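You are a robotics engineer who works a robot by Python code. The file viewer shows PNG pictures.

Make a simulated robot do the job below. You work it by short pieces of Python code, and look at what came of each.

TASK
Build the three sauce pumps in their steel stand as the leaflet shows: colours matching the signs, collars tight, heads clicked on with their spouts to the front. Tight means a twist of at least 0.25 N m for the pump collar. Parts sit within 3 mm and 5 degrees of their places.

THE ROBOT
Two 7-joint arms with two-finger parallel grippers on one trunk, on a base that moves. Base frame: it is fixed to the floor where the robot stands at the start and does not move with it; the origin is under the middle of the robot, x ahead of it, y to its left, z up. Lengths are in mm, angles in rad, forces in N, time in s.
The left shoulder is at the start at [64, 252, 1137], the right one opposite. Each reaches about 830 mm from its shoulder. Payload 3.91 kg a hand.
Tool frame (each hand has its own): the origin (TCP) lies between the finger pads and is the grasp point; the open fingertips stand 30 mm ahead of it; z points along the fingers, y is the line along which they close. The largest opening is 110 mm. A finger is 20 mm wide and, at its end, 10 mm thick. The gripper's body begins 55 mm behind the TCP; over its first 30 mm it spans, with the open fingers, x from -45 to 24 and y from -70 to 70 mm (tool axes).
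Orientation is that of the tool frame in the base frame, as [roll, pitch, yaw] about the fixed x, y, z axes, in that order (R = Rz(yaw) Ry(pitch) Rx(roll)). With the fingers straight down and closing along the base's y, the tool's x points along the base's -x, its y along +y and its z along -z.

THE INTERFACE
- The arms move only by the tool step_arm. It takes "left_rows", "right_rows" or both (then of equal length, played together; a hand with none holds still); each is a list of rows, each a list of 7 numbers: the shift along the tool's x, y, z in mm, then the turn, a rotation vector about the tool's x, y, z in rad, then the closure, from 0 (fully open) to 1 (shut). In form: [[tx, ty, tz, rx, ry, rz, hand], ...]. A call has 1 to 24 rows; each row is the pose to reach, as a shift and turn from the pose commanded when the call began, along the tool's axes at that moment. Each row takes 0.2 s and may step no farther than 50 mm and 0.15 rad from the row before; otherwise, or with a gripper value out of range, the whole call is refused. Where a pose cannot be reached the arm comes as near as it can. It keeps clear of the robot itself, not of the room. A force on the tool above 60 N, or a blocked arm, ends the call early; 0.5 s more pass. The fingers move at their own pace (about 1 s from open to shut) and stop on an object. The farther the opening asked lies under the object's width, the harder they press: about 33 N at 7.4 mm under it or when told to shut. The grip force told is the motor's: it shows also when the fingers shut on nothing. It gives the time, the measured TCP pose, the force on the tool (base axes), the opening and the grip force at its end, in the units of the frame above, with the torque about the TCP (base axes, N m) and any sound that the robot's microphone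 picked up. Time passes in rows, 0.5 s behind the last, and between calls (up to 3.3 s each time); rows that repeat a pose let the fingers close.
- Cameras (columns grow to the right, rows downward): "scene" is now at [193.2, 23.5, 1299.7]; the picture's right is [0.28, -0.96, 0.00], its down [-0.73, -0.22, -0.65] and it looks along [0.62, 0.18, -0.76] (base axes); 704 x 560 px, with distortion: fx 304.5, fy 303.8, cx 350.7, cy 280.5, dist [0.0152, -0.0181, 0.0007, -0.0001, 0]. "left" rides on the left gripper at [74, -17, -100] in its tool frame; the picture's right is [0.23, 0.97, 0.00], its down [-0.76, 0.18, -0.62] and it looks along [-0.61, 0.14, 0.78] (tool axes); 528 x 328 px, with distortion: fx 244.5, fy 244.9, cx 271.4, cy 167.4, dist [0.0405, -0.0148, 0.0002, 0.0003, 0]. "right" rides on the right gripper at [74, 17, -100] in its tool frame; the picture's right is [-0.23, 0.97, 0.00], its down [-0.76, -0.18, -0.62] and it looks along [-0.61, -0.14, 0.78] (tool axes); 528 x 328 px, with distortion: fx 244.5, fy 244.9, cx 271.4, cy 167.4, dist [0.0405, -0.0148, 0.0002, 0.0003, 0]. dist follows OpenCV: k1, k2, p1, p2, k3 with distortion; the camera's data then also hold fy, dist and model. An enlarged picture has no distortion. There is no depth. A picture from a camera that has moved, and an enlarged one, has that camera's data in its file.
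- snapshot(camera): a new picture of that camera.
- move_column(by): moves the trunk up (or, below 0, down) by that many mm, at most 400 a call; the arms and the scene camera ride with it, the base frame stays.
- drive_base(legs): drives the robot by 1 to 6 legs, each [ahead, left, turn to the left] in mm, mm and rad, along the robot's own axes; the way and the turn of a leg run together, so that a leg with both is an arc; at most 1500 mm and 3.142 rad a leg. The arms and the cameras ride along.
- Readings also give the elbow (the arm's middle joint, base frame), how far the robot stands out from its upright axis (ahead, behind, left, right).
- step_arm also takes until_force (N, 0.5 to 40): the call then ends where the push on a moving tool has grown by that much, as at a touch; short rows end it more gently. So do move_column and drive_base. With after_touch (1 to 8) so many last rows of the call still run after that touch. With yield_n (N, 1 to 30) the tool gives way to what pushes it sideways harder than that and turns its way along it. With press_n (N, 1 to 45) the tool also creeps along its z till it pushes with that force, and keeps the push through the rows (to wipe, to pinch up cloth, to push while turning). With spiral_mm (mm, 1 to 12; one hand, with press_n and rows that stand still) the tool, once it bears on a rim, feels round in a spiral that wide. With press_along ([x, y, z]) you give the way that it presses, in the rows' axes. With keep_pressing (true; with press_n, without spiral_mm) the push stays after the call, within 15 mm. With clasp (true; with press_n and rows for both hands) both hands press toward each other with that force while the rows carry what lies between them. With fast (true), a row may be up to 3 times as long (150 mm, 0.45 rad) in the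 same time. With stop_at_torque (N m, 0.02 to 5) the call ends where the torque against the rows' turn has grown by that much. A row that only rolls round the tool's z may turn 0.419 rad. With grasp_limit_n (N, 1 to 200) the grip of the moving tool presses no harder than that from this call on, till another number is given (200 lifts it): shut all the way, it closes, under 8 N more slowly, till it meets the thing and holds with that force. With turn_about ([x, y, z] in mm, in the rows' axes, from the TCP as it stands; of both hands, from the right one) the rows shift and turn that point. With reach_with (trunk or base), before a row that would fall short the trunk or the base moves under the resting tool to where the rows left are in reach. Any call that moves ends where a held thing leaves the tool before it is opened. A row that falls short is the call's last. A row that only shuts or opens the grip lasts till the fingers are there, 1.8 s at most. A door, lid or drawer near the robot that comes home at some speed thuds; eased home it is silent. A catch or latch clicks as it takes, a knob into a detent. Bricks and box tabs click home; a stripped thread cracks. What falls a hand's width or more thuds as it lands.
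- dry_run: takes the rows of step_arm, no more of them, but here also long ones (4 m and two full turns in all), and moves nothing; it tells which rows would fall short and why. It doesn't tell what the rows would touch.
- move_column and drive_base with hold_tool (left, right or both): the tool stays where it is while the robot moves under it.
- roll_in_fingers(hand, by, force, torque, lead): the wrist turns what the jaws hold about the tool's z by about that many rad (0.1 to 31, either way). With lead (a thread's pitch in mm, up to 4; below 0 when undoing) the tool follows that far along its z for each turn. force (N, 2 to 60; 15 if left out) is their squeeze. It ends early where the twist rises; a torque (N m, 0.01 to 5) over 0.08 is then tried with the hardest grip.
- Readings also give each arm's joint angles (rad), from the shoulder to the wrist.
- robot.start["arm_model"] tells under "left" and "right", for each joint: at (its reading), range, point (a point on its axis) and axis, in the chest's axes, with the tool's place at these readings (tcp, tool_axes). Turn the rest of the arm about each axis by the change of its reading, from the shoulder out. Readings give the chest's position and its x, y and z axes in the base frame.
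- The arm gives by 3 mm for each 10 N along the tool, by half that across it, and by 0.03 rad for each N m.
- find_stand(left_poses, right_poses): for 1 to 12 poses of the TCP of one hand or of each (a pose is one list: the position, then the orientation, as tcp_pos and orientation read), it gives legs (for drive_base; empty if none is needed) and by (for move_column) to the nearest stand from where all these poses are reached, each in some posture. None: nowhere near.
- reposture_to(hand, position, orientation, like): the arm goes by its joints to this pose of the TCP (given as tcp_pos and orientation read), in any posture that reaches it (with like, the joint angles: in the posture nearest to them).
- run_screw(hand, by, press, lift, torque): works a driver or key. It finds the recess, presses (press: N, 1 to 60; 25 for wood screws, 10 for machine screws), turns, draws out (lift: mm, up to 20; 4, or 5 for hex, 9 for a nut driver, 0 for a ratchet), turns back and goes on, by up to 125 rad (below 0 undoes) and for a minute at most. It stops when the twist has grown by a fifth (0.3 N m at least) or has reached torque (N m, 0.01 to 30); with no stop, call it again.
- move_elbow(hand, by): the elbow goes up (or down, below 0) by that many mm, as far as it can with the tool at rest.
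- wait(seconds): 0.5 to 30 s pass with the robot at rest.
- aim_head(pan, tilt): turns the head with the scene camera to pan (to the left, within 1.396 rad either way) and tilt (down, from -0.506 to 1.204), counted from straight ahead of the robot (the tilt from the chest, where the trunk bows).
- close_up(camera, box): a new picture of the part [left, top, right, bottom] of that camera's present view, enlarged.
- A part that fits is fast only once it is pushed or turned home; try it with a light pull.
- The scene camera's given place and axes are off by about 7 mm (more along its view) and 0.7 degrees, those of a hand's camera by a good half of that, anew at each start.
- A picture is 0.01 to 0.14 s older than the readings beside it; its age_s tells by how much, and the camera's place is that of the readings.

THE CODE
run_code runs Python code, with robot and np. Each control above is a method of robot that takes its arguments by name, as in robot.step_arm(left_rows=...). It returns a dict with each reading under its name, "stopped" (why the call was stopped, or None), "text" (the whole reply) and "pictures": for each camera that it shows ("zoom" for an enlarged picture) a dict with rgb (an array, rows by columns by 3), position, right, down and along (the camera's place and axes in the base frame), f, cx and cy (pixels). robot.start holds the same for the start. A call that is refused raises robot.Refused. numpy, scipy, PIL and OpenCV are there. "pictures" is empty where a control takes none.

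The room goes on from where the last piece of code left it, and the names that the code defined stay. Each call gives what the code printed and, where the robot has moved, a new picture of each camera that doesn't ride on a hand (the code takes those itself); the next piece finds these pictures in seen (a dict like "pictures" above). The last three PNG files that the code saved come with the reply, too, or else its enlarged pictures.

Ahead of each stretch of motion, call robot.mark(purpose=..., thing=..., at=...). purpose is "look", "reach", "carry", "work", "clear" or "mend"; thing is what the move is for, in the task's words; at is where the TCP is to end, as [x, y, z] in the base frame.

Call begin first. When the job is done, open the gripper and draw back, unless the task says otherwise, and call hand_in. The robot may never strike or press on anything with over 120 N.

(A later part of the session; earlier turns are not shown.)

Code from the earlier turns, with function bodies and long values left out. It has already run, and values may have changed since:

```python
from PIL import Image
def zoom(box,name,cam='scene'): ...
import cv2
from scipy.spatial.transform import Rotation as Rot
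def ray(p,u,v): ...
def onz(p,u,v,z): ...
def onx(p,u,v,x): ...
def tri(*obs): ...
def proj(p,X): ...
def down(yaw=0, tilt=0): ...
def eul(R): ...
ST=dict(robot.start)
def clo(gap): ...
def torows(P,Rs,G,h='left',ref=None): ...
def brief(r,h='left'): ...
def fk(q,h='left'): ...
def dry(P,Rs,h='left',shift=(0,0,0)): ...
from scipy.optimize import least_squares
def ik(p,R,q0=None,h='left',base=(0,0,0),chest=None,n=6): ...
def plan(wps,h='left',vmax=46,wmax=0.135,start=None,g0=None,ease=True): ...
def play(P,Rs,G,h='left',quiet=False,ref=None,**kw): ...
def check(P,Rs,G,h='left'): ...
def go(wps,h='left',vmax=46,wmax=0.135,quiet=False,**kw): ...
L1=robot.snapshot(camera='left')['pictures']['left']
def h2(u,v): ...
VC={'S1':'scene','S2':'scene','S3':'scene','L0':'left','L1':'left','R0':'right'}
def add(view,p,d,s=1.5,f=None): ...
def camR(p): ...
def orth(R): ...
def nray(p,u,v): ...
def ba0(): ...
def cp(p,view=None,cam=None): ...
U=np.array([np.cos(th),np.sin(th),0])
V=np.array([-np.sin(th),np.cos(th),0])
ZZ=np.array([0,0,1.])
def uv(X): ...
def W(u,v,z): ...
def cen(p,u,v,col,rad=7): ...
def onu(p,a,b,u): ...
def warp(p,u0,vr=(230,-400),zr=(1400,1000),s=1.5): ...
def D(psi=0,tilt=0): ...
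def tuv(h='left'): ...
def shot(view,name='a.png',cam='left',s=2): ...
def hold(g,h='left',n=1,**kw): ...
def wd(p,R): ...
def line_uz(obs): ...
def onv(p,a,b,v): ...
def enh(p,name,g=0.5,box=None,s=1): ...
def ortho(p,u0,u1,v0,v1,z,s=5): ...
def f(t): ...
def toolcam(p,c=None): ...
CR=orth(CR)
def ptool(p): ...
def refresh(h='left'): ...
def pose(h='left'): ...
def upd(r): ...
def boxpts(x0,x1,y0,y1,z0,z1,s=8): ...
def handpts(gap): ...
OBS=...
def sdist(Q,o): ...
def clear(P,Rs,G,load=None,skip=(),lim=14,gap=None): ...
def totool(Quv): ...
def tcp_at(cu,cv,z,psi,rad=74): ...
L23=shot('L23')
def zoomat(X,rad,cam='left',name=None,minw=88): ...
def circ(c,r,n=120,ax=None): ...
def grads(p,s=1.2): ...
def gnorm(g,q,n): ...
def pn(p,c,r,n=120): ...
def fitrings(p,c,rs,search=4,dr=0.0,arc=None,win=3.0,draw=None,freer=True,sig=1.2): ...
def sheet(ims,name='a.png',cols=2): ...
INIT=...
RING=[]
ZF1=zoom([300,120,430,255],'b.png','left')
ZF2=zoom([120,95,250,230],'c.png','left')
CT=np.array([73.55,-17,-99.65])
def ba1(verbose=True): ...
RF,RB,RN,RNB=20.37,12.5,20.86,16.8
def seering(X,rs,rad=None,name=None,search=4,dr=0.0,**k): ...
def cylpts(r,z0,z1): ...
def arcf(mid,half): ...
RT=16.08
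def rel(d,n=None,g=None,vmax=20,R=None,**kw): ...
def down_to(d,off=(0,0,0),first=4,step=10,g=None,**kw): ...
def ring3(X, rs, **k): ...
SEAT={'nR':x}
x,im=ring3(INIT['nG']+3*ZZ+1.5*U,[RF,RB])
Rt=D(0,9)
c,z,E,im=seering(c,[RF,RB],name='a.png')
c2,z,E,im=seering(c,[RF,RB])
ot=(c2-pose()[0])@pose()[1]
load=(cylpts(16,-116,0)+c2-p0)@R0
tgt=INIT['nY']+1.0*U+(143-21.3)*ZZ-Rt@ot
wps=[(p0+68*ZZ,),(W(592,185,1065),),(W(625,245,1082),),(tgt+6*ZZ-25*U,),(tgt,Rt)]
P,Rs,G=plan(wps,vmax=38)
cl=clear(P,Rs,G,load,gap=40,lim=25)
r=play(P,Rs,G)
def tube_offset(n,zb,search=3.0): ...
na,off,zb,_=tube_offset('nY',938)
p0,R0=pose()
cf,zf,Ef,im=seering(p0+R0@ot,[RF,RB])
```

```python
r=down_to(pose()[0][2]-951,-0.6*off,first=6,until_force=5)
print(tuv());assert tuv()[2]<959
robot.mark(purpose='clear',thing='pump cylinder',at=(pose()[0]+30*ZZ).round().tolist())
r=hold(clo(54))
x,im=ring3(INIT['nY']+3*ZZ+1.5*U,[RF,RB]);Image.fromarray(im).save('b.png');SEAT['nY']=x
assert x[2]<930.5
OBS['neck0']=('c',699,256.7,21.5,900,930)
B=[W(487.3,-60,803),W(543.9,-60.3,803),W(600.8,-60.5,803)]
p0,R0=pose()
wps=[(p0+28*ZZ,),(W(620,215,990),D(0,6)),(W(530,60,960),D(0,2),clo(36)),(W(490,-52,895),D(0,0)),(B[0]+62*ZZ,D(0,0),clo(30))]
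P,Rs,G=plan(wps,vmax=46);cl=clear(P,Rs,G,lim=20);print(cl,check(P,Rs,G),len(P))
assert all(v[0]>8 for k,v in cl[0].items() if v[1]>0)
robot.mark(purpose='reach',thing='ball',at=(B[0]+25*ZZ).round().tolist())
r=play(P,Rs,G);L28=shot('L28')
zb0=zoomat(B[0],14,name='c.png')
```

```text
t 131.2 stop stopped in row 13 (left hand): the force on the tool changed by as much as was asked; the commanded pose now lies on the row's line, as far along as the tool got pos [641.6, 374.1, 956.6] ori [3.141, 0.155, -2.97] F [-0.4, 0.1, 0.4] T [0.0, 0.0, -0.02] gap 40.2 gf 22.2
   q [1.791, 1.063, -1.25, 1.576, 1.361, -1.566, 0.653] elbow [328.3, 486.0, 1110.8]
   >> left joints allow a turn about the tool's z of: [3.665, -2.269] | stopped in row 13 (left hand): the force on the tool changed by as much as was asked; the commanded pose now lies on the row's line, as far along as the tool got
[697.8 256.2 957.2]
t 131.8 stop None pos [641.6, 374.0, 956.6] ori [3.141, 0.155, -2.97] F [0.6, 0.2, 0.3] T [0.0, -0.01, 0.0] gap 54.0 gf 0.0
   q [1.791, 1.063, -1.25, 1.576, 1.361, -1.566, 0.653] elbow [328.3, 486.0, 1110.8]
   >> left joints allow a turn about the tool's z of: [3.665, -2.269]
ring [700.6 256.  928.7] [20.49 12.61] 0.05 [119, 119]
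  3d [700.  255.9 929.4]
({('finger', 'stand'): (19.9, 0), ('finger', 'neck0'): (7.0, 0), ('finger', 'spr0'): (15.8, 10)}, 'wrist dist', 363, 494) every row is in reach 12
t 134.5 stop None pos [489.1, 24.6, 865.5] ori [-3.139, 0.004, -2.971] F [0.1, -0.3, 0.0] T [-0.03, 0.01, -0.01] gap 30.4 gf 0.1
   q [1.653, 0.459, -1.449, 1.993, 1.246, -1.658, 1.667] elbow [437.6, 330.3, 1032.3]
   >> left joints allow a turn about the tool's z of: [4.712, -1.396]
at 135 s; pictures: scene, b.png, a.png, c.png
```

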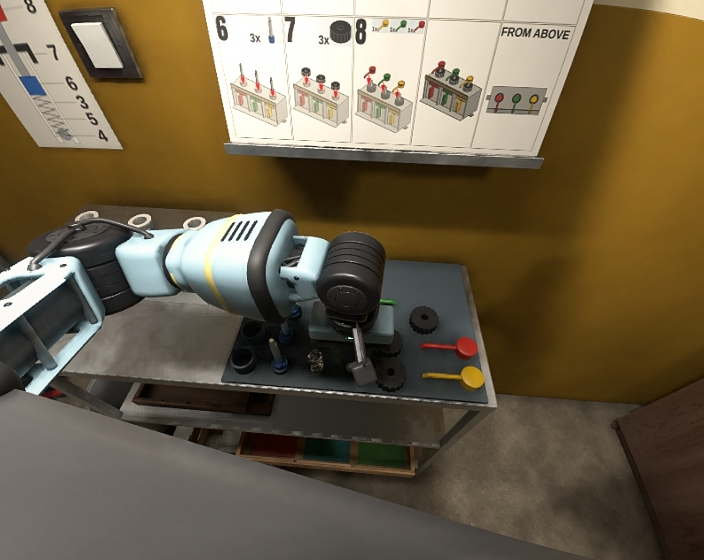

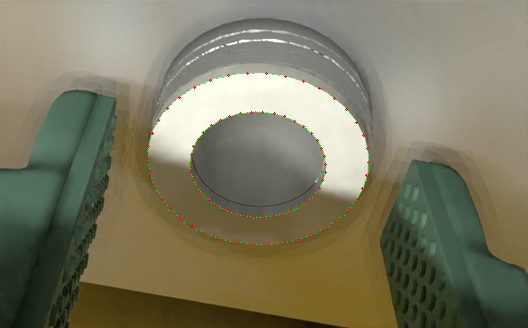

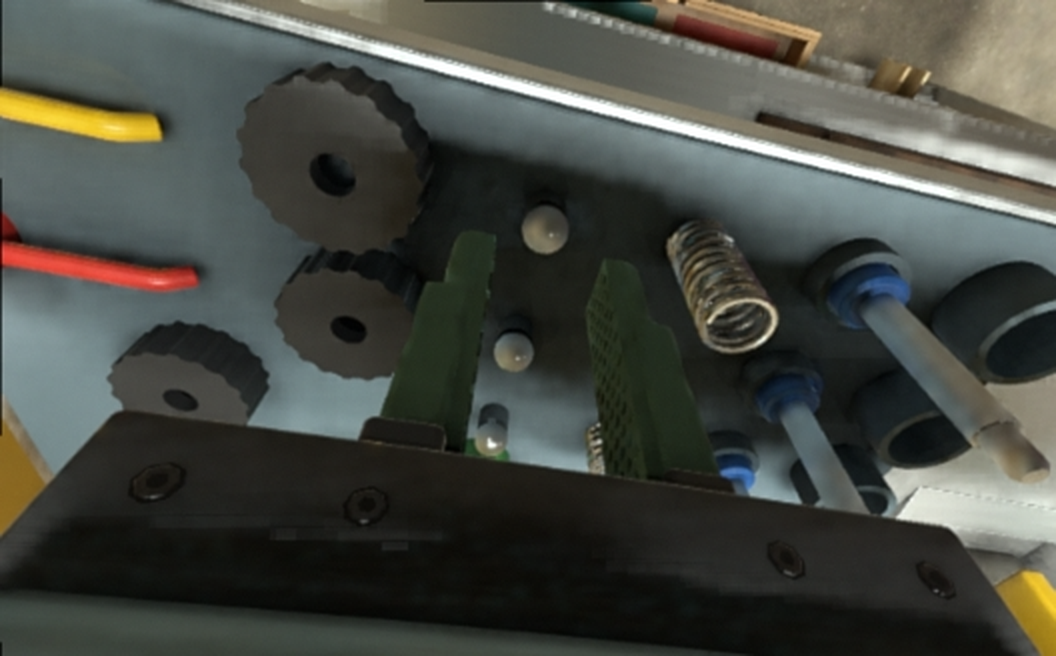

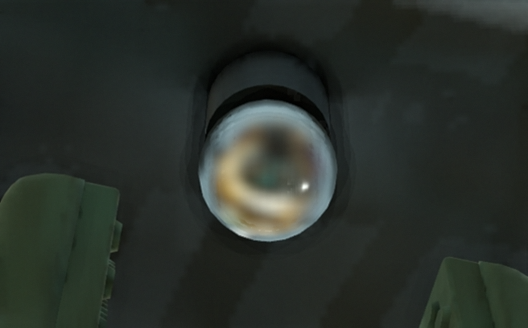

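```python
a,b=cp(L23,'L23'),cp(L28,cam='left')
for n,p,q in [('ball0',(132,42),(545,229)),('ball1',(163,164),(513,352)),('ball2',(188,260),(491,439)),('spr0 top',(235,97),(739,324)),('pis0 top',(372,168),(1031,470)),('col1',(13,140),(348,329))]:
    X,e=tri((a,*h2(*p)),(b,*h2(*q)));print(n,uv(X),e)
def fitball(X,r,name=None,zfix=True):
    z=zoomat(X,r+6);p=cp(z,cam='left');g=grads(p);o=p['position'];X=np.array(X,float)
    def sil(c,r):
        d=c-o;L=np.linalg.norm(d);d=d/L;e1=np.cross(d,V);e1/=np.linalg.norm(e1);e2=np.cross(d,e1)
        q=proj(p,circ(c-d*r*r/L,r*np.sqrt(1-(r/L)**2),90,(e1,e2)));t=np.roll(q,-1,0)-np.roll(q,1,0);n=np.c_[t[:,1],-t[:,0]];return q,n/np.linalg.norm(n,axis=1)[:,None]
    c,r=max(((X+i*U+j*V,rr) for i in np.arange(-3,3.1,.4) for j in np.arange(-3,3.1,.4) for rr in (r-.4,r,r+.4)),key=lambda k:np.sqrt(gnorm(g,*sil(*k))).sum())
    q,n=sil(c,r);s=np.arange(-4,4.01,.25);Q=q[:,None]+s[None,:,None]*n[:,None];v=gnorm(g,Q,np.broadcast_to(n[:,None],Q.shape));e=Q[np.arange(90),v.argmax(1)]
    d=nray(p,e[:,0],e[:,1])@camR(p).T;d/=np.linalg.norm(d,axis=1)[:,None]
    f=lambda x:np.linalg.norm(np.cross(d,np.r_[x[:2],X[2]]-o),axis=1)-x[2]
    s_=least_squares(f,np.r_[c[:2],r],loss='cauchy',f_scale=0.1);c=np.r_[s_.x[:2],X[2]]
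    im=z['rgb'].copy()
    for aa,bb in sil(c,s_.x[2])[0][::3]: cv2.circle(im,(int(round(aa)),int(round(bb))),1,(255,0,0),-1)
    if name: Image.fromarray(im).save(name)
    print('ball',uv(c),'r',s_.x[2].round(2),np.median(abs(s_.fun)).round(2));return c,s_.x[2]
for i in range(3): fitball(B[i],8.2)
sheet([zoomat(W(487,2,820),38)['rgb'],zoomat(W(487,65,835),55)['rgb'],zoomat(W(482,-129,805),32)['rgb'],zoomat(W(482,-129,805),10)['rgb']])
```

```text
ball0 [486.6 -59.8 803.8] [0.7, 0.7]
ball1 [542.9 -60.2 804.4] [1.0, 1.0]
ball2 [600.7 -60.4 803.9] [0.7, 0.7]
spr0 top [ 4.870e+02 -1.000e-01  8.405e+02] [0.0, 0.0]
pis0 top [487.4  65.1 880.8] [0.1, 0.1]
col1 [ 543.4 -125.3  808.3] [0.2, 0.2]
ball [488.  -59.5 803. ] r 8.0 0.02
ball [545.5 -59.9 803. ] r 8.04 0.03
ball [603.2 -60.2 803. ] r 8.05 0.04
at 135 s; pictures: a.png
```

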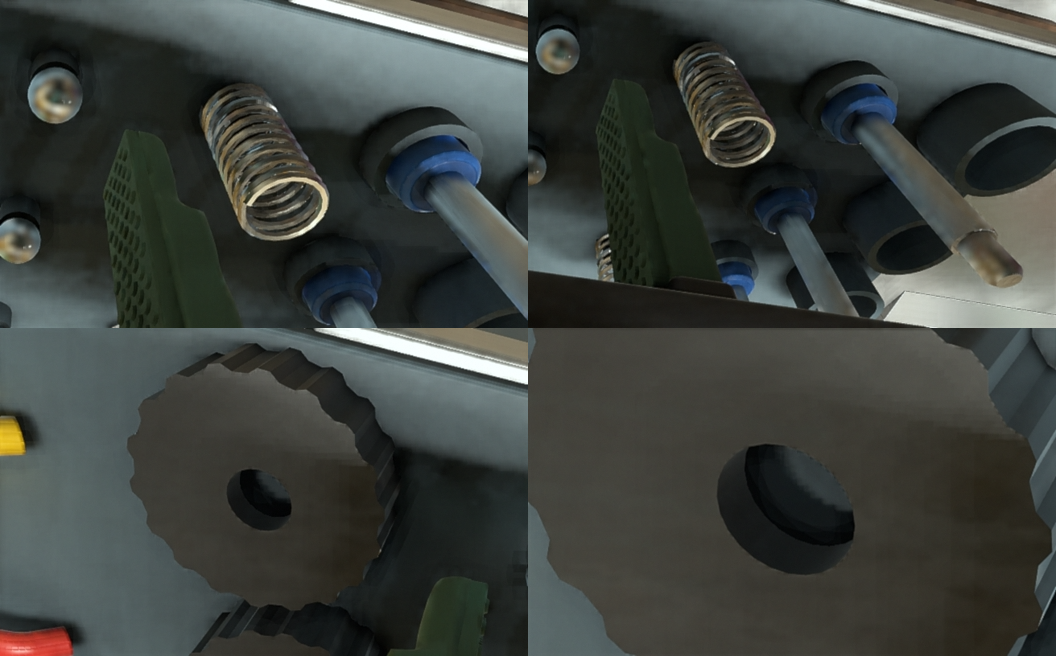

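```python
ZB=804.5
def pickball(X,R):
    c,rb=fitball(np.r_[X[:2],ZB],7.95)
    r=go([(c-24.5*R[:,2],R,clo(28))],vmax=20,quiet=True)
    r=hold(1.0,grasp_limit_n=15)
    c2,rb=fitball(c,7.95,'b.png');ot=(c2-pose()[0])@pose()[1];print('in tool',ot.round(2));return ot
ot=pickball(B[0],D(0,0))
assert 13<ST['left_finger_gap']<17.5
del OBS['ball0']
p0,R0=pose();tgt=SEAT['nR']*[1,1,0]+(928.7+30+8)*ZZ
wps=[(p0+55*ZZ,),(W(510,30,950),),(W(600,280,995),),(tgt+14*ZZ-20*U-35*V,),(tgt,D(0,0))]
P,Rs,G=plan(wps,vmax=47);cl=clear(P,Rs,G,gap=16,lim=20);print(cl,check(P,Rs,G),len(P))
assert all(v[0]>5 for k,v in cl[0].items() if v[1]>0)
robot.mark(purpose='carry',thing='ball',at=(tgt-6*ZZ).round().tolist())
r=play(P,Rs,G);print(tuv());L29=shot('L29')
```

```text
ball [487.3 -59.7 804.5] r 7.93 0.03
t 136.8 stop None pos [488.9, 25.1, 830.0] ori [3.14, -0.004, -2.966] F [0.2, 0.4, -0.2] T [0.02, -0.01, 0.04] gap 14.5 gf 13.1
   q [1.599, 0.457, -1.484, 1.946, 1.183, -1.613, 1.639] elbow [427.7, 328.4, 1017.7]
   >> left joints allow a turn about the tool's z of: [4.712, -1.571]
ball [486.8 -59.4 804.5] r 8.01 0.04
in tool [ 0.12  0.16 26.15]
({('finger', 'mat'): (19.9, 0), ('finger', 'neck2'): (6.7, 15)}, 'wrist dist', 360, 598) every row is in reach 16
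t 140.5 stop None pos [608.8, 587.3, 965.3] ori [-3.139, -0.001, -2.969] F [0.2, 0.5, -0.3] T [-0.01, -0.02, 0.01] gap 14.5 gf 13.2
   q [1.847, 1.115, -1.203, 0.929, 1.384, -1.689, -0.038] elbow [312.9, 495.8, 1124.2]
   >> left joints allow a turn about the tool's z of: [2.967, -2.967]
[700.8 473.9 965.5]
at 140 s; pictures: scene, b.png, a.png
```

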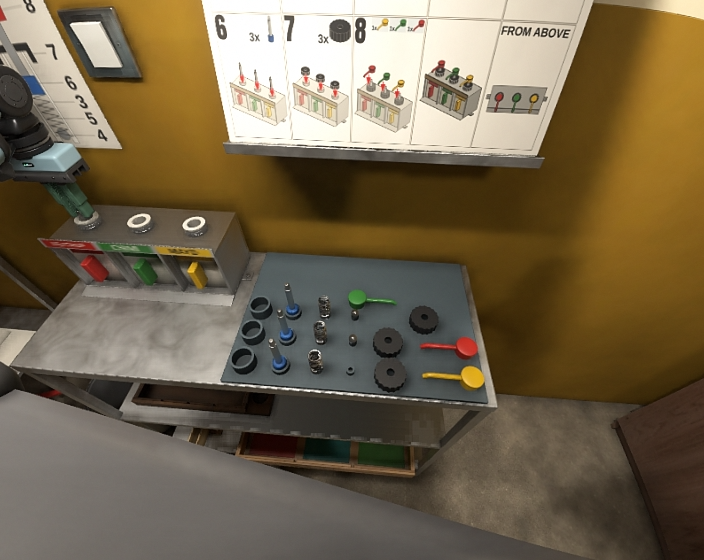

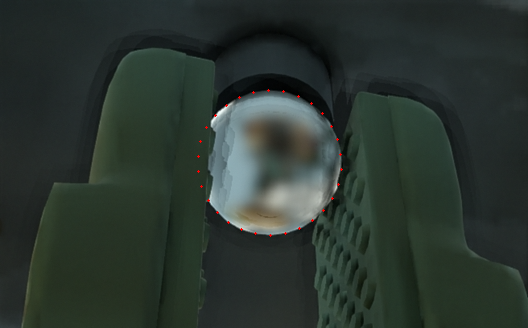

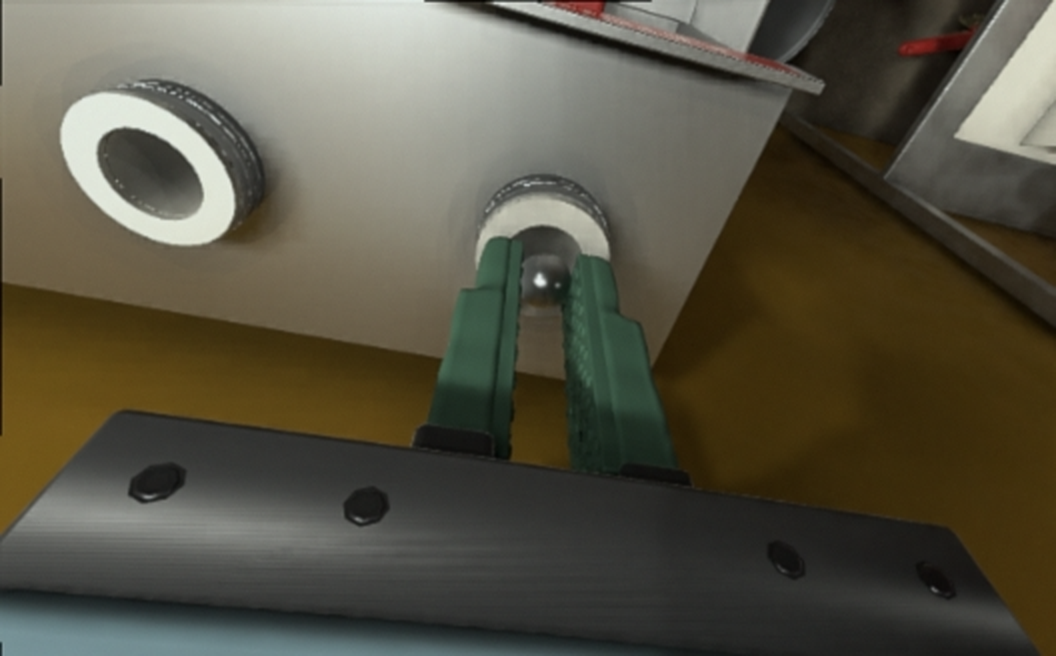

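```python
ZFL=928.7
def seebore(n,half=60,name=None):
    X=SEAT[n]*[1,1,0]+ZFL*ZZ
    c,z,E,im=seering(X,[RF,RB],search=3,arc=[arcf(180,half),arcf(180,half*0.7)],freer=False,name=name);return c
def dropball(n,ot):
    c=seebore(n,name='b.png');p0,R0=pose();off=(p0+R0@ot-c)*[1,1,0];print('ball-bore',uv(off))
    assert np.linalg.norm(off)<4
    low=(p0+R0@np.array([[10,0,30],[-10,0,30]]).T.T[0])[2],(p0+R0@np.array([-10,0,30.]))[2]
    r=rel(-off-(min(low)-ZFL-2.0)*ZZ,vmax=8,quiet=True)
    robot.mark(purpose='clear',thing='ball',at=pose()[0].round().tolist())
    r=hold(clo(22),n=2)
    z=zoomat(c,30,name='c.png')
dropball('nR',ot)
```

```text
ring [701.  473.6 928.7] [20.37 12.5 ] 0.04 [39, 29]
ball-bore [-0.3  0.4  0. ]
t 141.9 stop None pos [607.5, 586.4, 960.5] ori [-3.138, -0.001, -2.969] F [-0.1, -0.2, 0.2] T [0.01, 0.02, -0.01] gap 21.4 gf 0.1
   q [1.834, 1.117, -1.201, 0.932, 1.388, -1.679, -0.035] elbow [317.0, 493.4, 1123.5]
   >> left joints allow a turn about the tool's z of: [2.967, -2.967] | heard: thud
at 142 s; pictures: scene, b.png, c.png
```

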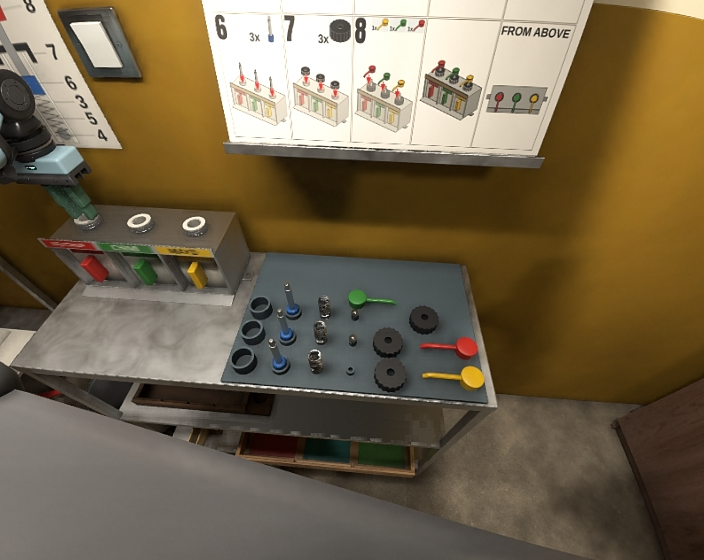

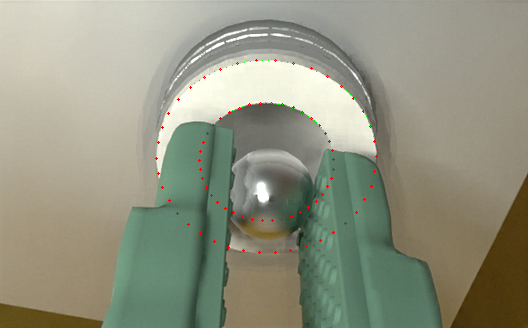

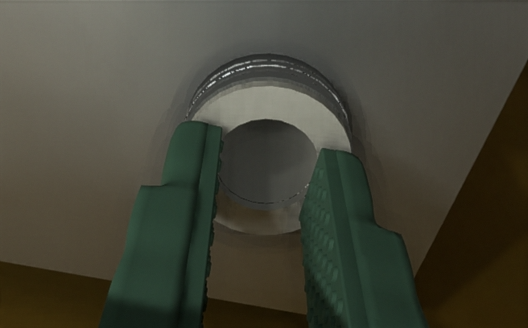

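```python
def safe_play(wps,vmax=47,wmax=0.14,minc=5,load=None,gap=None,skip=(),skipfirst=True,**kw):
    P,Rs,G=plan(wps,vmax=vmax,wmax=wmax);cl=clear(P,Rs,G,load=load,gap=gap,lim=15,skip=skip);ck=check(P,Rs,G);print(cl,len(P))
    assert 'every row' in ck,ck
    assert all(v[0]>minc for k,v in cl[0].items() if v[1]>0 or not skipfirst),'clearance'
    return play(P,Rs,G,**kw)
def dropball(n,ot):
    c=seebore(n,name='b.png');p0,R0=pose();off=(p0+R0@ot-c)*[1,1,0];low=min((p0+R0@np.array([s,0,30.]))[2] for s in(-10,10))-ZFL;print('ball-bore',uv(off),'tips above',round(low,1))
    assert np.linalg.norm(off)<4.5
    if np.linalg.norm(off)>1.8 or low>5: rel(-off-(low-2.5)*ZZ,vmax=8,quiet=True)
    robot.mark(purpose='clear',thing='ball',at=pose()[0].round().tolist())
    hold(clo(22),n=2);zoomat(c,30,name='c.png')
p0,R0=pose();X=W(544,-60,ZB)
robot.mark(purpose='reach',thing='ball',at=(X+25*ZZ).round().tolist())
r=safe_play([(p0+22*ZZ,),(W(620,280,990),),(W(555,40,950),None,clo(28)),(X+88*ZZ+8*V,),(X+60*ZZ,D(0,0),clo(28))],quiet=True)
ot=pickball(X,D(0,0));assert 13<ST['left_finger_gap']<17.5
del OBS['ball1']
p0,R0=pose();tgt=SEAT['nG']*[1,1,0]+(ZFL+30+3.5)*ZZ
robot.mark(purpose='carry',thing='ball',at=tgt.round().tolist())
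r=safe_play([(p0+55*ZZ,),(W(555,30,950),),(W(620,230,995),),(tgt+20*ZZ-15*U-25*V,),(tgt,D(0,0))],gap=16,minc=1.5)
dropball('nG',ot)
```

```text
({('finger', 'neck2'): (8.9, 0)}, 'wrist dist', 395, 598) 15
ball [543.5 -60.2 804.5] r 7.93 0.02
t 147.7 stop None pos [544.3, 35.1, 829.3] ori [-3.136, -0.001, -2.97] F [0.7, -0.9, -0.6] T [-0.01, 0.0, 0.02] gap 14.5 gf 12.6
   q [1.621, 0.445, -1.454, 1.768, 1.206, -1.576, 1.471] elbow [433.0, 326.8, 1025.8]
   >> left joints allow a turn about the tool's z of: [4.538, -1.745]
ball [542.7 -59.4 804.5] r 7.95 0.03
in tool [-0.52  0.06 24.69]
({('finger', 'neck1'): (2.2, 12)}, 'wrist dist', 399, 551) 13
t 150.7 stop None pos [627.2, 478.1, 965.2] ori [-3.141, 0.001, -2.971] F [-0.6, -0.1, -0.7] T [-0.02, 0.02, 0.0] gap 14.5 gf 12.5
   q [1.78, 1.087, -1.168, 1.255, 1.403, -1.714, 0.3] elbow [323.2, 490.8, 1116.7]
   >> left joints allow a turn about the tool's z of: [3.316, -2.618]
ring [700.1 363.  928.7] [20.37 12.5 ] 0.04 [40, 29]
ball-bore [ 2.2 -1.3  0. ] tips above 7.6
t 153.0 stop None pos [625.8, 479.5, 959.0] ori [3.14, 0.003, -2.971] F [-0.3, 0.5, 0.7] T [0.0, -0.02, -0.01] gap 21.8 gf 0.0
   q [1.765, 1.098, -1.168, 1.269, 1.405, -1.7, 0.305] elbow [316.8, 491.7, 1115.0]
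   >> left joints allow a turn about the tool's z of: [3.316, -2.618] | heard: thud
at 153 s; pictures: scene, b.png, c.png
```

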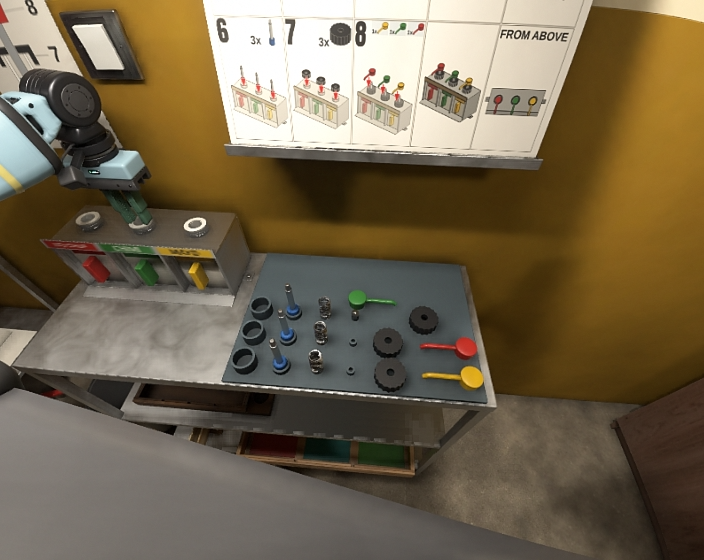

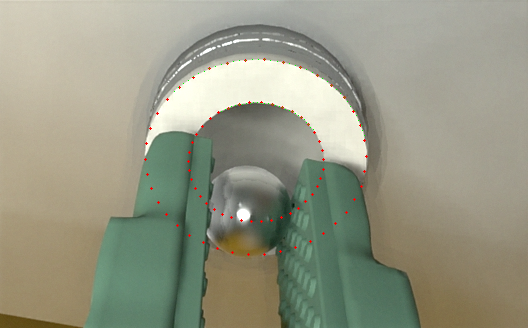

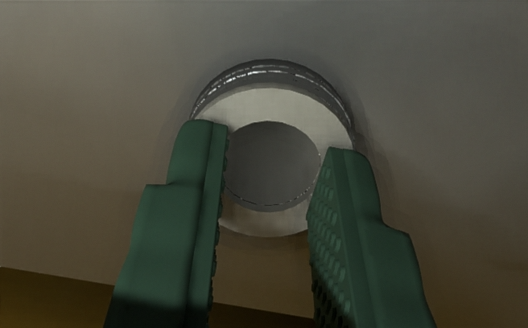

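```python
def avgpose():
    p,R=pose();p2=np.array(ST['left_tcp_pos'],float);R2=Rot.from_euler('xyz',ST['left_orientation']).as_matrix()
    return (p+p2)/2,orth(R+R2)
def safe_play(wps,vmax=47,wmax=0.14,minc=5,load=None,gap=None,skip=(),skipfirst=True,**kw):
    ref=avgpose();P,Rs,G=plan(wps,vmax=vmax,wmax=wmax,start=ref);cl=clear(P,Rs,G,load=load,gap=gap,lim=15,skip=skip);ck=check(P,Rs,G);print(cl,len(P))
    assert 'every row' in ck,ck
    assert all(v[0]>minc for k,v in cl[0].items() if v[1]>0 or not skipfirst),'clearance'
    return play(P,Rs,G,ref=ref,**kw)
OBS['hG']=('c',636,-63.5,17.5,780,810)
p0,R0=pose();X=W(600.6,-60.3,ZB);Rt=D(0,12)
robot.mark(purpose='reach',thing='ball',at=(X+25*ZZ).round().tolist())
r=safe_play([(p0+22*ZZ,),(W(615,230,990),D(0,5)),(W(580,30,945),Rt,clo(28)),(X-85*Rt[:,2]+8*V,),(X-60*Rt[:,2],Rt,clo(28))],quiet=True)
ot=pickball(X,Rt);assert 13<ST['left_finger_gap']<17.5
del OBS['ball2']
p0,R0=pose();tgt=SEAT['nY']*[1,1,0]+(ZFL+30+3.5)*ZZ
robot.mark(purpose='carry',thing='ball',at=tgt.round().tolist())
r=safe_play([(p0+55*ZZ-10*U,),(W(580,30,950),),(W(605,190,992),D(0,8)),(tgt+20*ZZ-30*U-5*V,D(0,2)),(tgt,D(0,0))],gap=16,minc=1.5)
dropball('nY',ot)
```

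```text
({('finger', 'neck1'): (9.1, 0)}, 'wrist dist', 388, 551) 13
ball [600.3 -60.2 804.5] r 7.9 0.03
t 158.4 stop None pos [595.4, 42.2, 829.5] ori [-3.136, 0.207, -2.967] F [0.4, 1.5, -0.6] T [0.0, -0.03, 0.03] gap 14.8 gf 12.8
   q [1.627, 0.435, -1.45, 1.721, 1.002, -1.539, 1.44] elbow [437.5, 321.1, 1027.1]
   >> left joints allow a turn about the tool's z of: [4.538, -2.443]
ball [601.7 -61.5 804.5] r 8.05 0.04
in tool [-1.8   0.28 27.17]
({('finger', 'hG'): (10.4, 0), ('finger', 'neck0'): (2.2, 11)}, 'wrist dist', 384, 525) 12
t 160.6 stop stopped in row 9 (left hand): the held thing left the tool; the commanded pose is now the measured one pos [562.5, 254.2, 988.9] ori [-3.134, 0.15, -2.963] F [0.4, -0.6, 0.1] T [0.05, -0.01, 0.03] gap 0.1 gf 9.3
   q [1.775, 1.037, -1.173, 2.016, 1.401, -1.716, 1.105] elbow [333.9, 479.8, 1109.9]
   >> left joints allow a turn about the tool's z of: [4.014, -1.92] | heard: thud | stopped in row 9 (left hand): the held thing left the tool; the commanded pose is now the measured one
ring [699.1 256.9 928.7] [20.37 12.5 ] 0.04 [41, 29]
ball-bore [ -93.9 -102.5    0. ] tips above 28.7
Traceback (most recent call last):
  File "code94", line 19, in <module>
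    dropball('nY',ot)
    ~~~~~~~~^^^^^^^^^
  File "code93", line 9, in dropball
    assert np.linalg.norm(off)<4.5
           ^^^^^^^^^^^^^^^^^^^^^^^
AssertionError
at 161 s; pictures: scene, b.png
```

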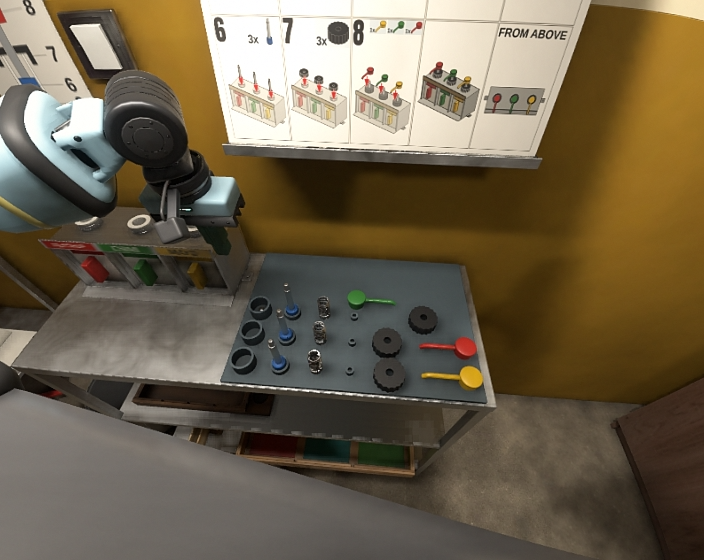

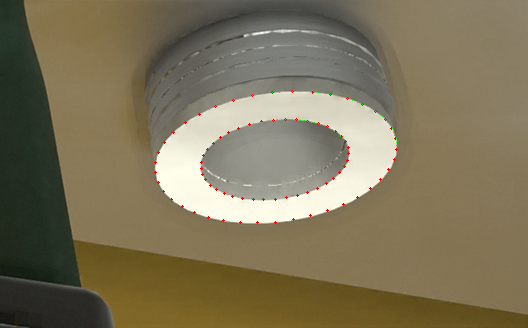

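```python
print(tuv());L30=shot('L30')
Zm=zoom([215,250,345,390],'b.png');Zn=zoom([236,285,286,325],'c.png')
```

```text
[599.4 154.2 988.6]
at 161 s; pictures: a.png, b.png, c.png
```

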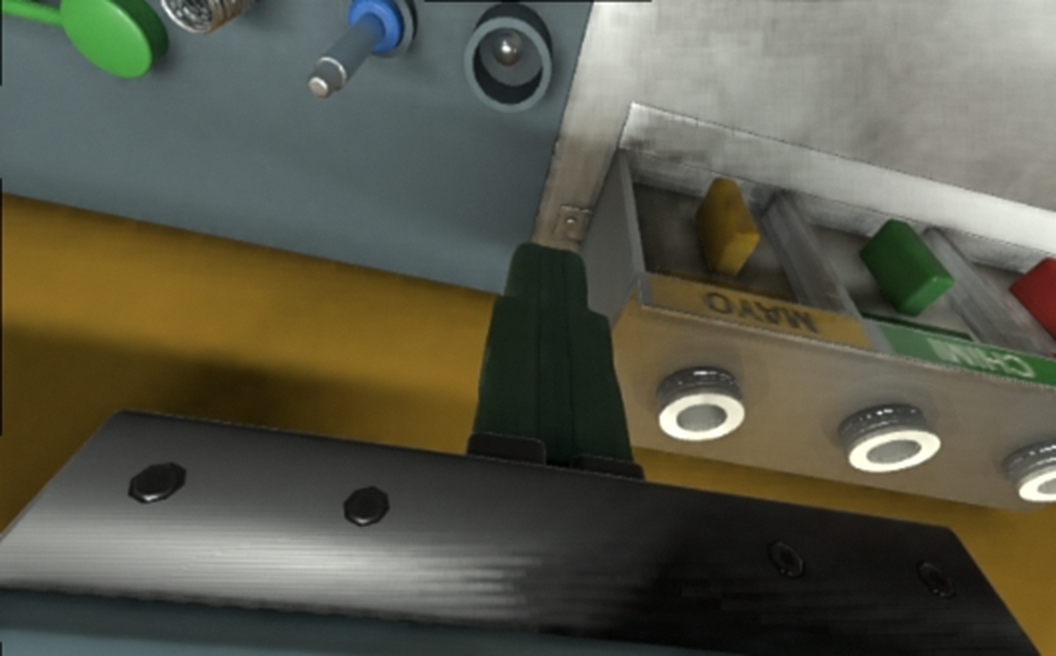

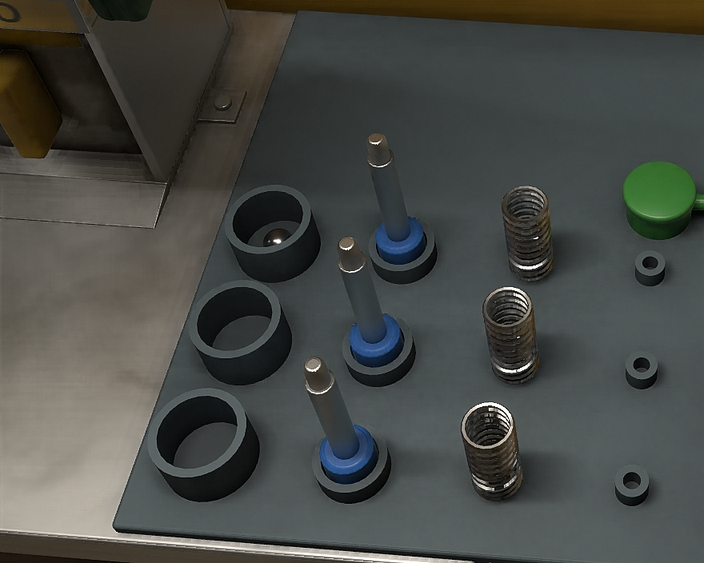

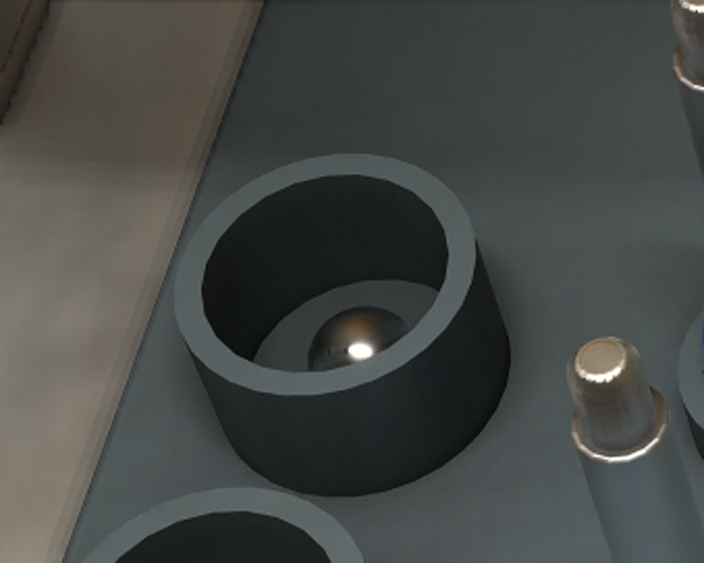

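```python
zc=zoomat(W(600.8,129,800),26);a=cp(zc,cam='left');b=cp(Zn,cam='scene');d=[]
for z in (806,808,810,812):
    ca,ra,Ea,_=fitrings(a,W(600.8,129,z),[21.3,17.2],dr=1.2,search=4);cb,rb,Eb,_=fitrings(b,W(600.8,129,z),[21.3,17.2],dr=1.2,search=4)
    print(z,uv(ca),ra.round(2),uv(cb),rb.round(2))
fitrings(a,W(600.8,129,809),[21.3,17.2],dr=1.2,search=4,draw=d)
cb_,rb_=fitball(W(596,129,793),7.95,'b.png')
Image.fromarray(d[0]).resize((1056,656),Image.LANCZOS).save('a.png')
for z in (783,785,787): print(z,'cup foot',uv(fitrings(b,W(600.8,129,z),[21.3],search=4,arc=[arcf(210,60)],freer=False)[0]))
```

```text
806 [604.8 130.  806. ] [21.51 17.51] [603.1 130.2 806. ] [21.17 17.41]
808 [604.1 130.  808. ] [21.35 17.38] [604.9 131.8 808. ] [21.14 17.21]
810 [603.4 130.1 810. ] [21.19 17.24] [603.5 131.  810. ] [21.06 17.14]
812 [602.7 130.1 812. ] [21.03 17.11] [602.1 130.2 812. ] [20.97 17.07]
ball [599.4 127.3 793. ] r 7.87 0.21
783 cup foot [604.4 131.5 783. ]
785 cup foot [603.1 130.8 785. ]
787 cup foot [601.9 130.  787. ]
at 161 s; pictures: b.png, a.png
```

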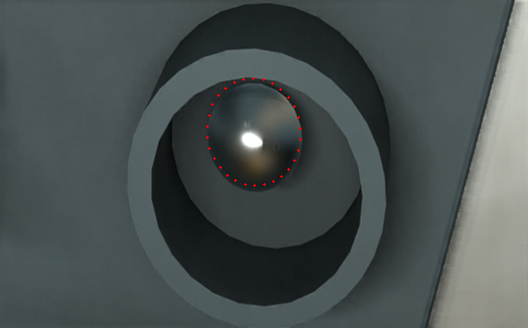

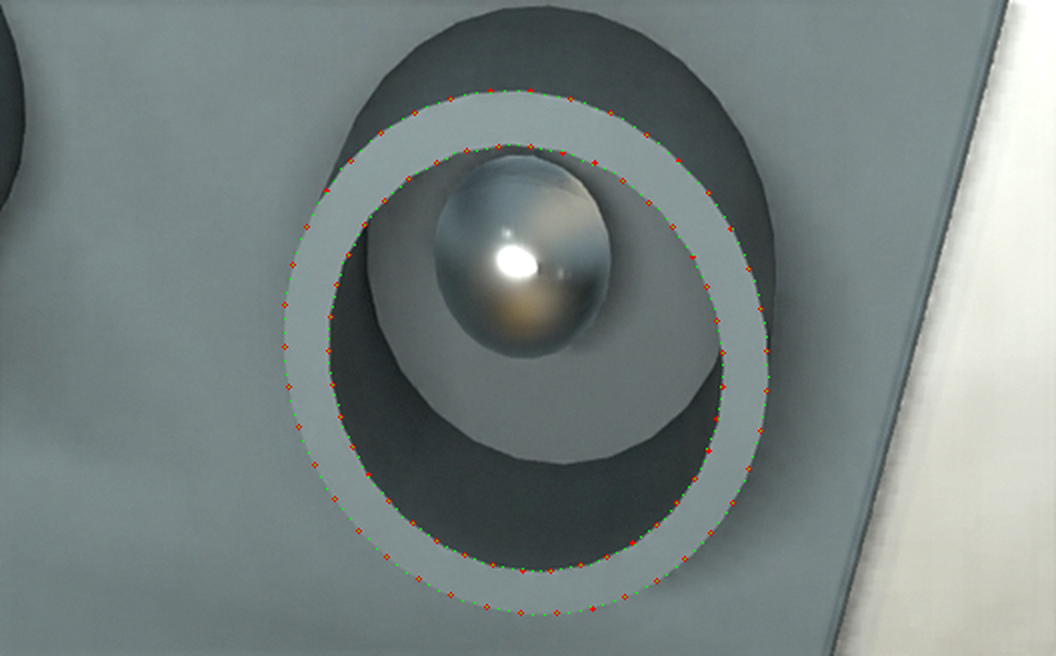

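```python
t=toolcam(ZF2);print('-y finger, gap 64.3',[ (onx(t,*h2(*q),10)[1:]*[-1,1]-[32.15,0]).round(1).tolist() for q in [(680,79),(600,70),(578,90),(552,140),(530,190),(472,190),(425,265),(385,345),(282,505)]])
t=toolcam(ZF1);print('+y finger',[ (onx(t,*h2(*q),10)[1:]-[32.15,0]).round(1).tolist() for q in [(364,73),(415,80),(445,110),(485,210),(500,230),(543,243),(605,380),(712,598)]])
t=toolcam(L1);print('body edge',onz(t,*h2(120,411),-55).round(1),onz(t,*h2(948,527),-55).round(1))
Zo=zoom([170,170,260,260],'a.png');zz=zoom([205,105,345,225],'b.png','left');enh(zz,'b.png',0.55,s=2)
```

```text
-y finger, gap 64.3 [[0.6, 28.4], [9.0, 26.7], [10.1, 21.3], [10.0, 10.4], [9.6, 1.0], [14.3, -0.7], [14.4, -12.8], [13.9, -23.4], [14.3, -40.2]]
+y finger [[0.4, 28.2], [7.1, 29.0], [9.4, 23.2], [8.8, 3.9], [9.6, 0.8], [14.0, -0.1], [13.5, -19.6], [13.7, -42.0]]
body edge [ 21.6 -55.1 -55. ] [ 21.9  54.9 -55. ]
at 161 s; pictures: a.png, b.png
```

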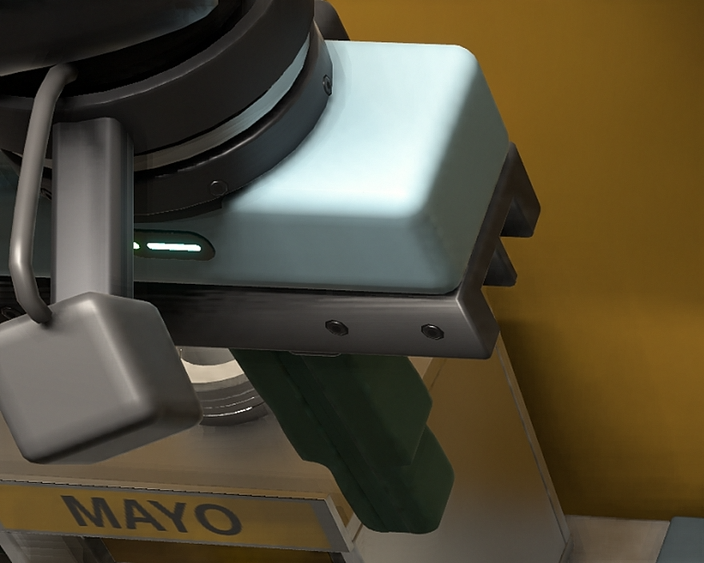

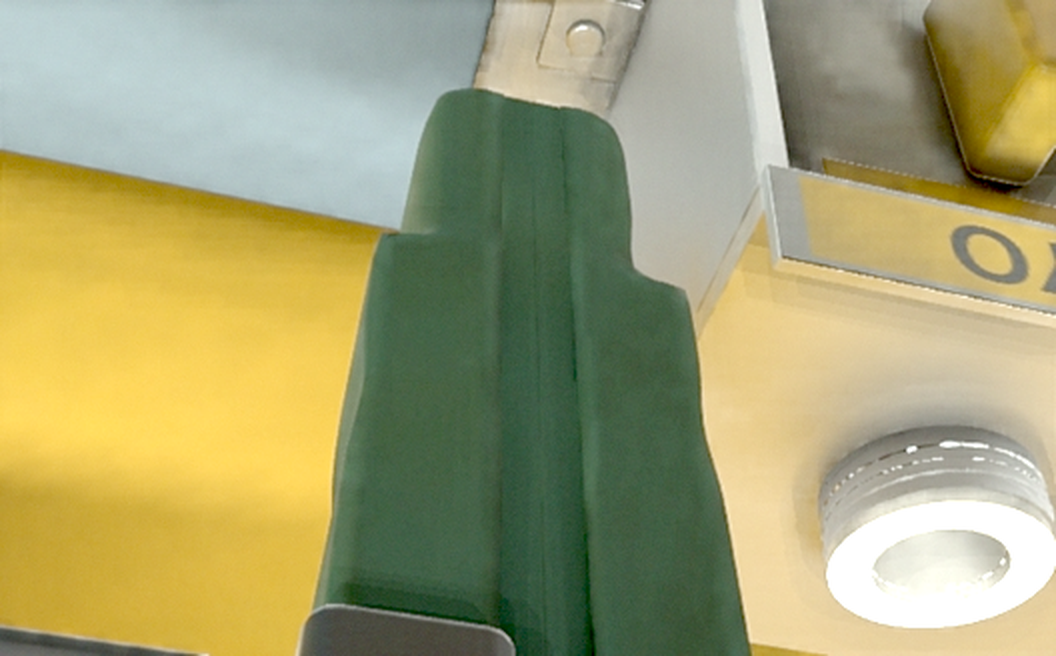

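```python
E_=-(U+V)/np.sqrt(2);Lt=(V-U)/np.sqrt(2);RE=D(-45,0);print(RE[:,1]@E_,RE[:,0]@Lt)
CUP=W(601.5,129.6,810.5);ZM=785.0;GP=25.0
def handpts(gap):
    h=gap/2;d={}
    d['finger']=np.vstack([boxpts(-10,10,h,h+10,0,30,4),boxpts(-10,10,-h-10,-h,0,30,4),boxpts(-10,10,h,h+15,-55,0,5),boxpts(-10,10,-h-15,-h,-55,0,5)])
    d['body']=np.vstack([boxpts(-24,24,-57,57,-110,-55,6),boxpts(-45,-24,-21,21,-100,-55,5)])
    d['cam']=CT+boxpts(-24,24,-24,24,-30,3)@CR.T
    a=np.linspace(0,6.28,16);d['wrist']=np.array([[52*np.cos(t),52*np.sin(t),z] for t in a for z in np.arange(-235,-110,15)])
    return d
for i,u in enumerate((487.4,544,600.7)): OBS['pis%d'%i]=('c',u,64.8,5.8,780,882);OBS['pisb%d'%i]=('c',u,64.8,16.5,780,806);OBS['spr%d'%i]=('c',u,0,11.5,780,842)
OBS['mat']=('b',450,770,-310,163,770,785);OBS['table']=('b',444,780,-312,548,760,777.5)
OBS['hold2']=('c',601.5,129.6,21.2,780,810.5)
hov=CUP+(GP/2-2.3)*E_+(30+7)*ZZ
print(clear(np.array([hov,hov-32*ZZ]),np.array([RE,RE]),np.full(2,clo(GP)),gap=GP,lim=20))
robot.mark(purpose='mend',thing='ball',at=hov.round().tolist())
r=safe_play([(W(590,135,925),D(-35,2),clo(GP)),(hov+25*ZZ,RE),(hov,RE,clo(GP))],vmax=36,grasp_limit_n=15)
print(tuv());L31=shot('L31');zc=zoomat(CUP-8*ZZ,30,name='b.png');Image.fromarray(zc['rgb']).resize((1056,656),Image.LANCZOS).save('b.png')
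```

```text
-0.9999999999999998 0.9999999999999998
({('finger', 'hold1'): (10.7, 1), ('finger', 'hold2'): (-14.4, 1), ('wrist', 'ledge'): (13.5, 0), ('body', 'pis1'): (13.5, 1), ('body', 'pis2'): (9.4, 1), ('finger', 'mat'): (0.5, 1), ('finger', 'table'): (8.0, 1)}, 'wrist dist', 429, 438)
({('wrist', 'ledge'): (12.3, 6), ('finger', 'hold2'): (7.0, 7), ('finger', 'hold1'): (14.3, 7)}, 'wrist dist', 393, 429) 8
t 162.7 stop None pos [563.6, 224.6, 847.6] ori [3.139, 0.0, 2.53] F [-0.5, -0.5, -0.7] T [0.03, -0.01, 0.01] gap 24.9 gf 0.0
   q [1.613, 0.911, -1.367, 1.859, 1.295, -1.522, 0.318] elbow [357.8, 451.3, 1059.0]
   >> left joints allow a turn about the tool's z of: [3.316, -2.967]
[594.4 123.8 847.7]
at 163 s; pictures: scene, a.png, b.png
```

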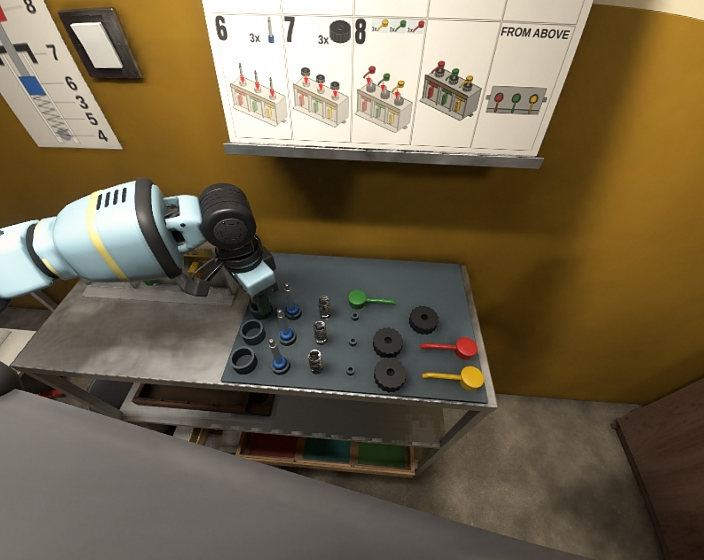

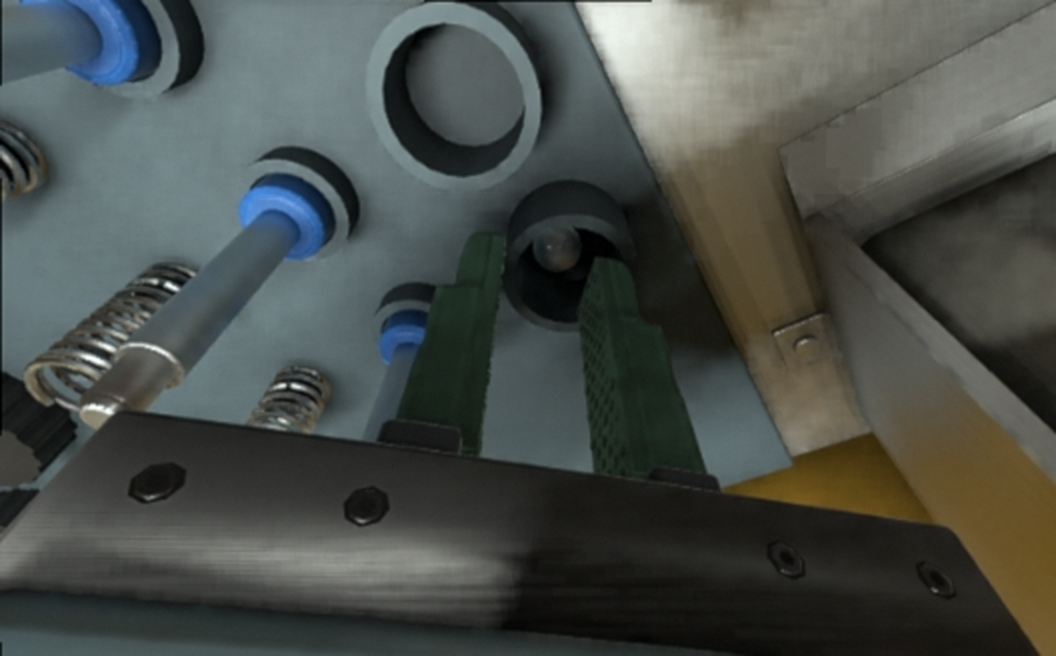

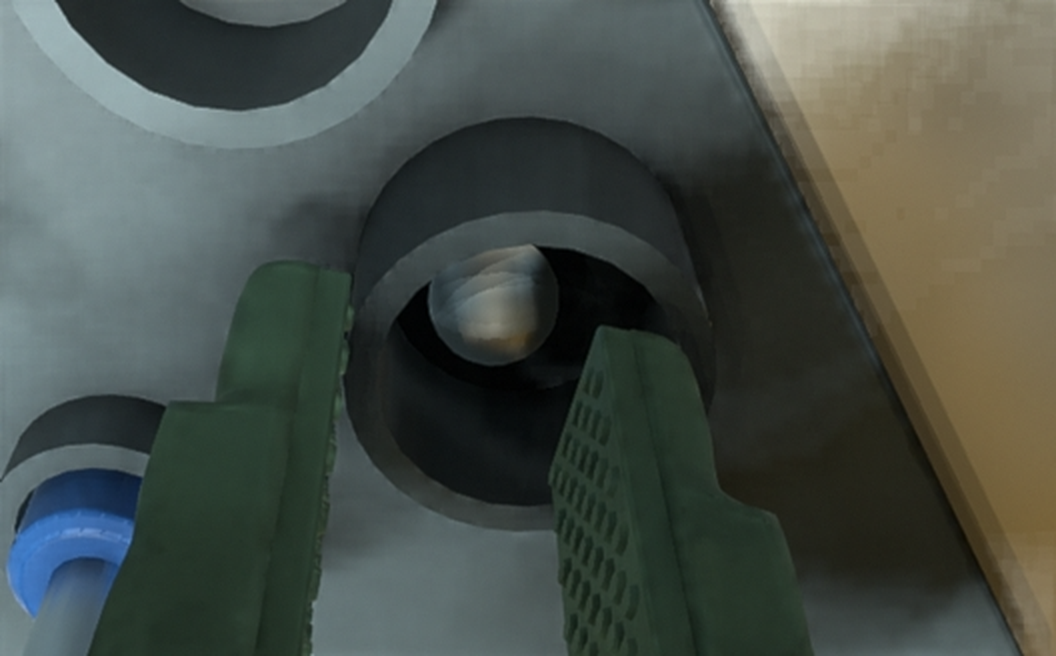

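```python
RC,RCI=21.1,17.15
def el(X,C): d=np.array(X)-C;return np.array([d@E_,d@Lt,X[2]-ZM]).round(2)
def seecup():
    z=zoomat(CUP-3*ZZ,26);d=[]
    c,r_,E,rms=fitrings(cp(z,cam='left'),CUP,[RC,RCI],search=3,freer=False,draw=d,arc=[arcf(135,55),arcf(135,45)])
    return c,d[0]
x,im=ring3(CUP,[RC,RCI],search=3);Image.fromarray(im).save('a.png')
x1,im1=ring3(W(544.5,129.8,810.5),[RC,RCI],search=3)
cc,im2=seecup();print(uv(cc))
cb,rb=fitball(CUP*[1,1,0]+793*ZZ+4.7*E_,7.95,'b.png')
p0,R0=pose();print('ball',el(cb,cc),'inner pad tip',el(p0+R0@[0,12.45,30],cc),'tool z',R0[:,2].round(4))
```

```text
ring [604.  127.8 810.5] [21.44 17.48] 0.07 [104, 93]
  3d [602.8 128.4 812.7]
ring [545.6 128.2 810.5] [21.45 17.45] 0.04 [114, 120]
  3d [545.3 128.7 812.7]
[603.7 128.  810.5]
ball [600.7 125.6 793. ] r 8.19 0.05
ball [3.8 0.4 8. ] inner pad tip [-3.04  3.6  32.78] tool z [ 0.0023  0.0027 -1.    ]
at 163 s; pictures: a.png, b.png
```

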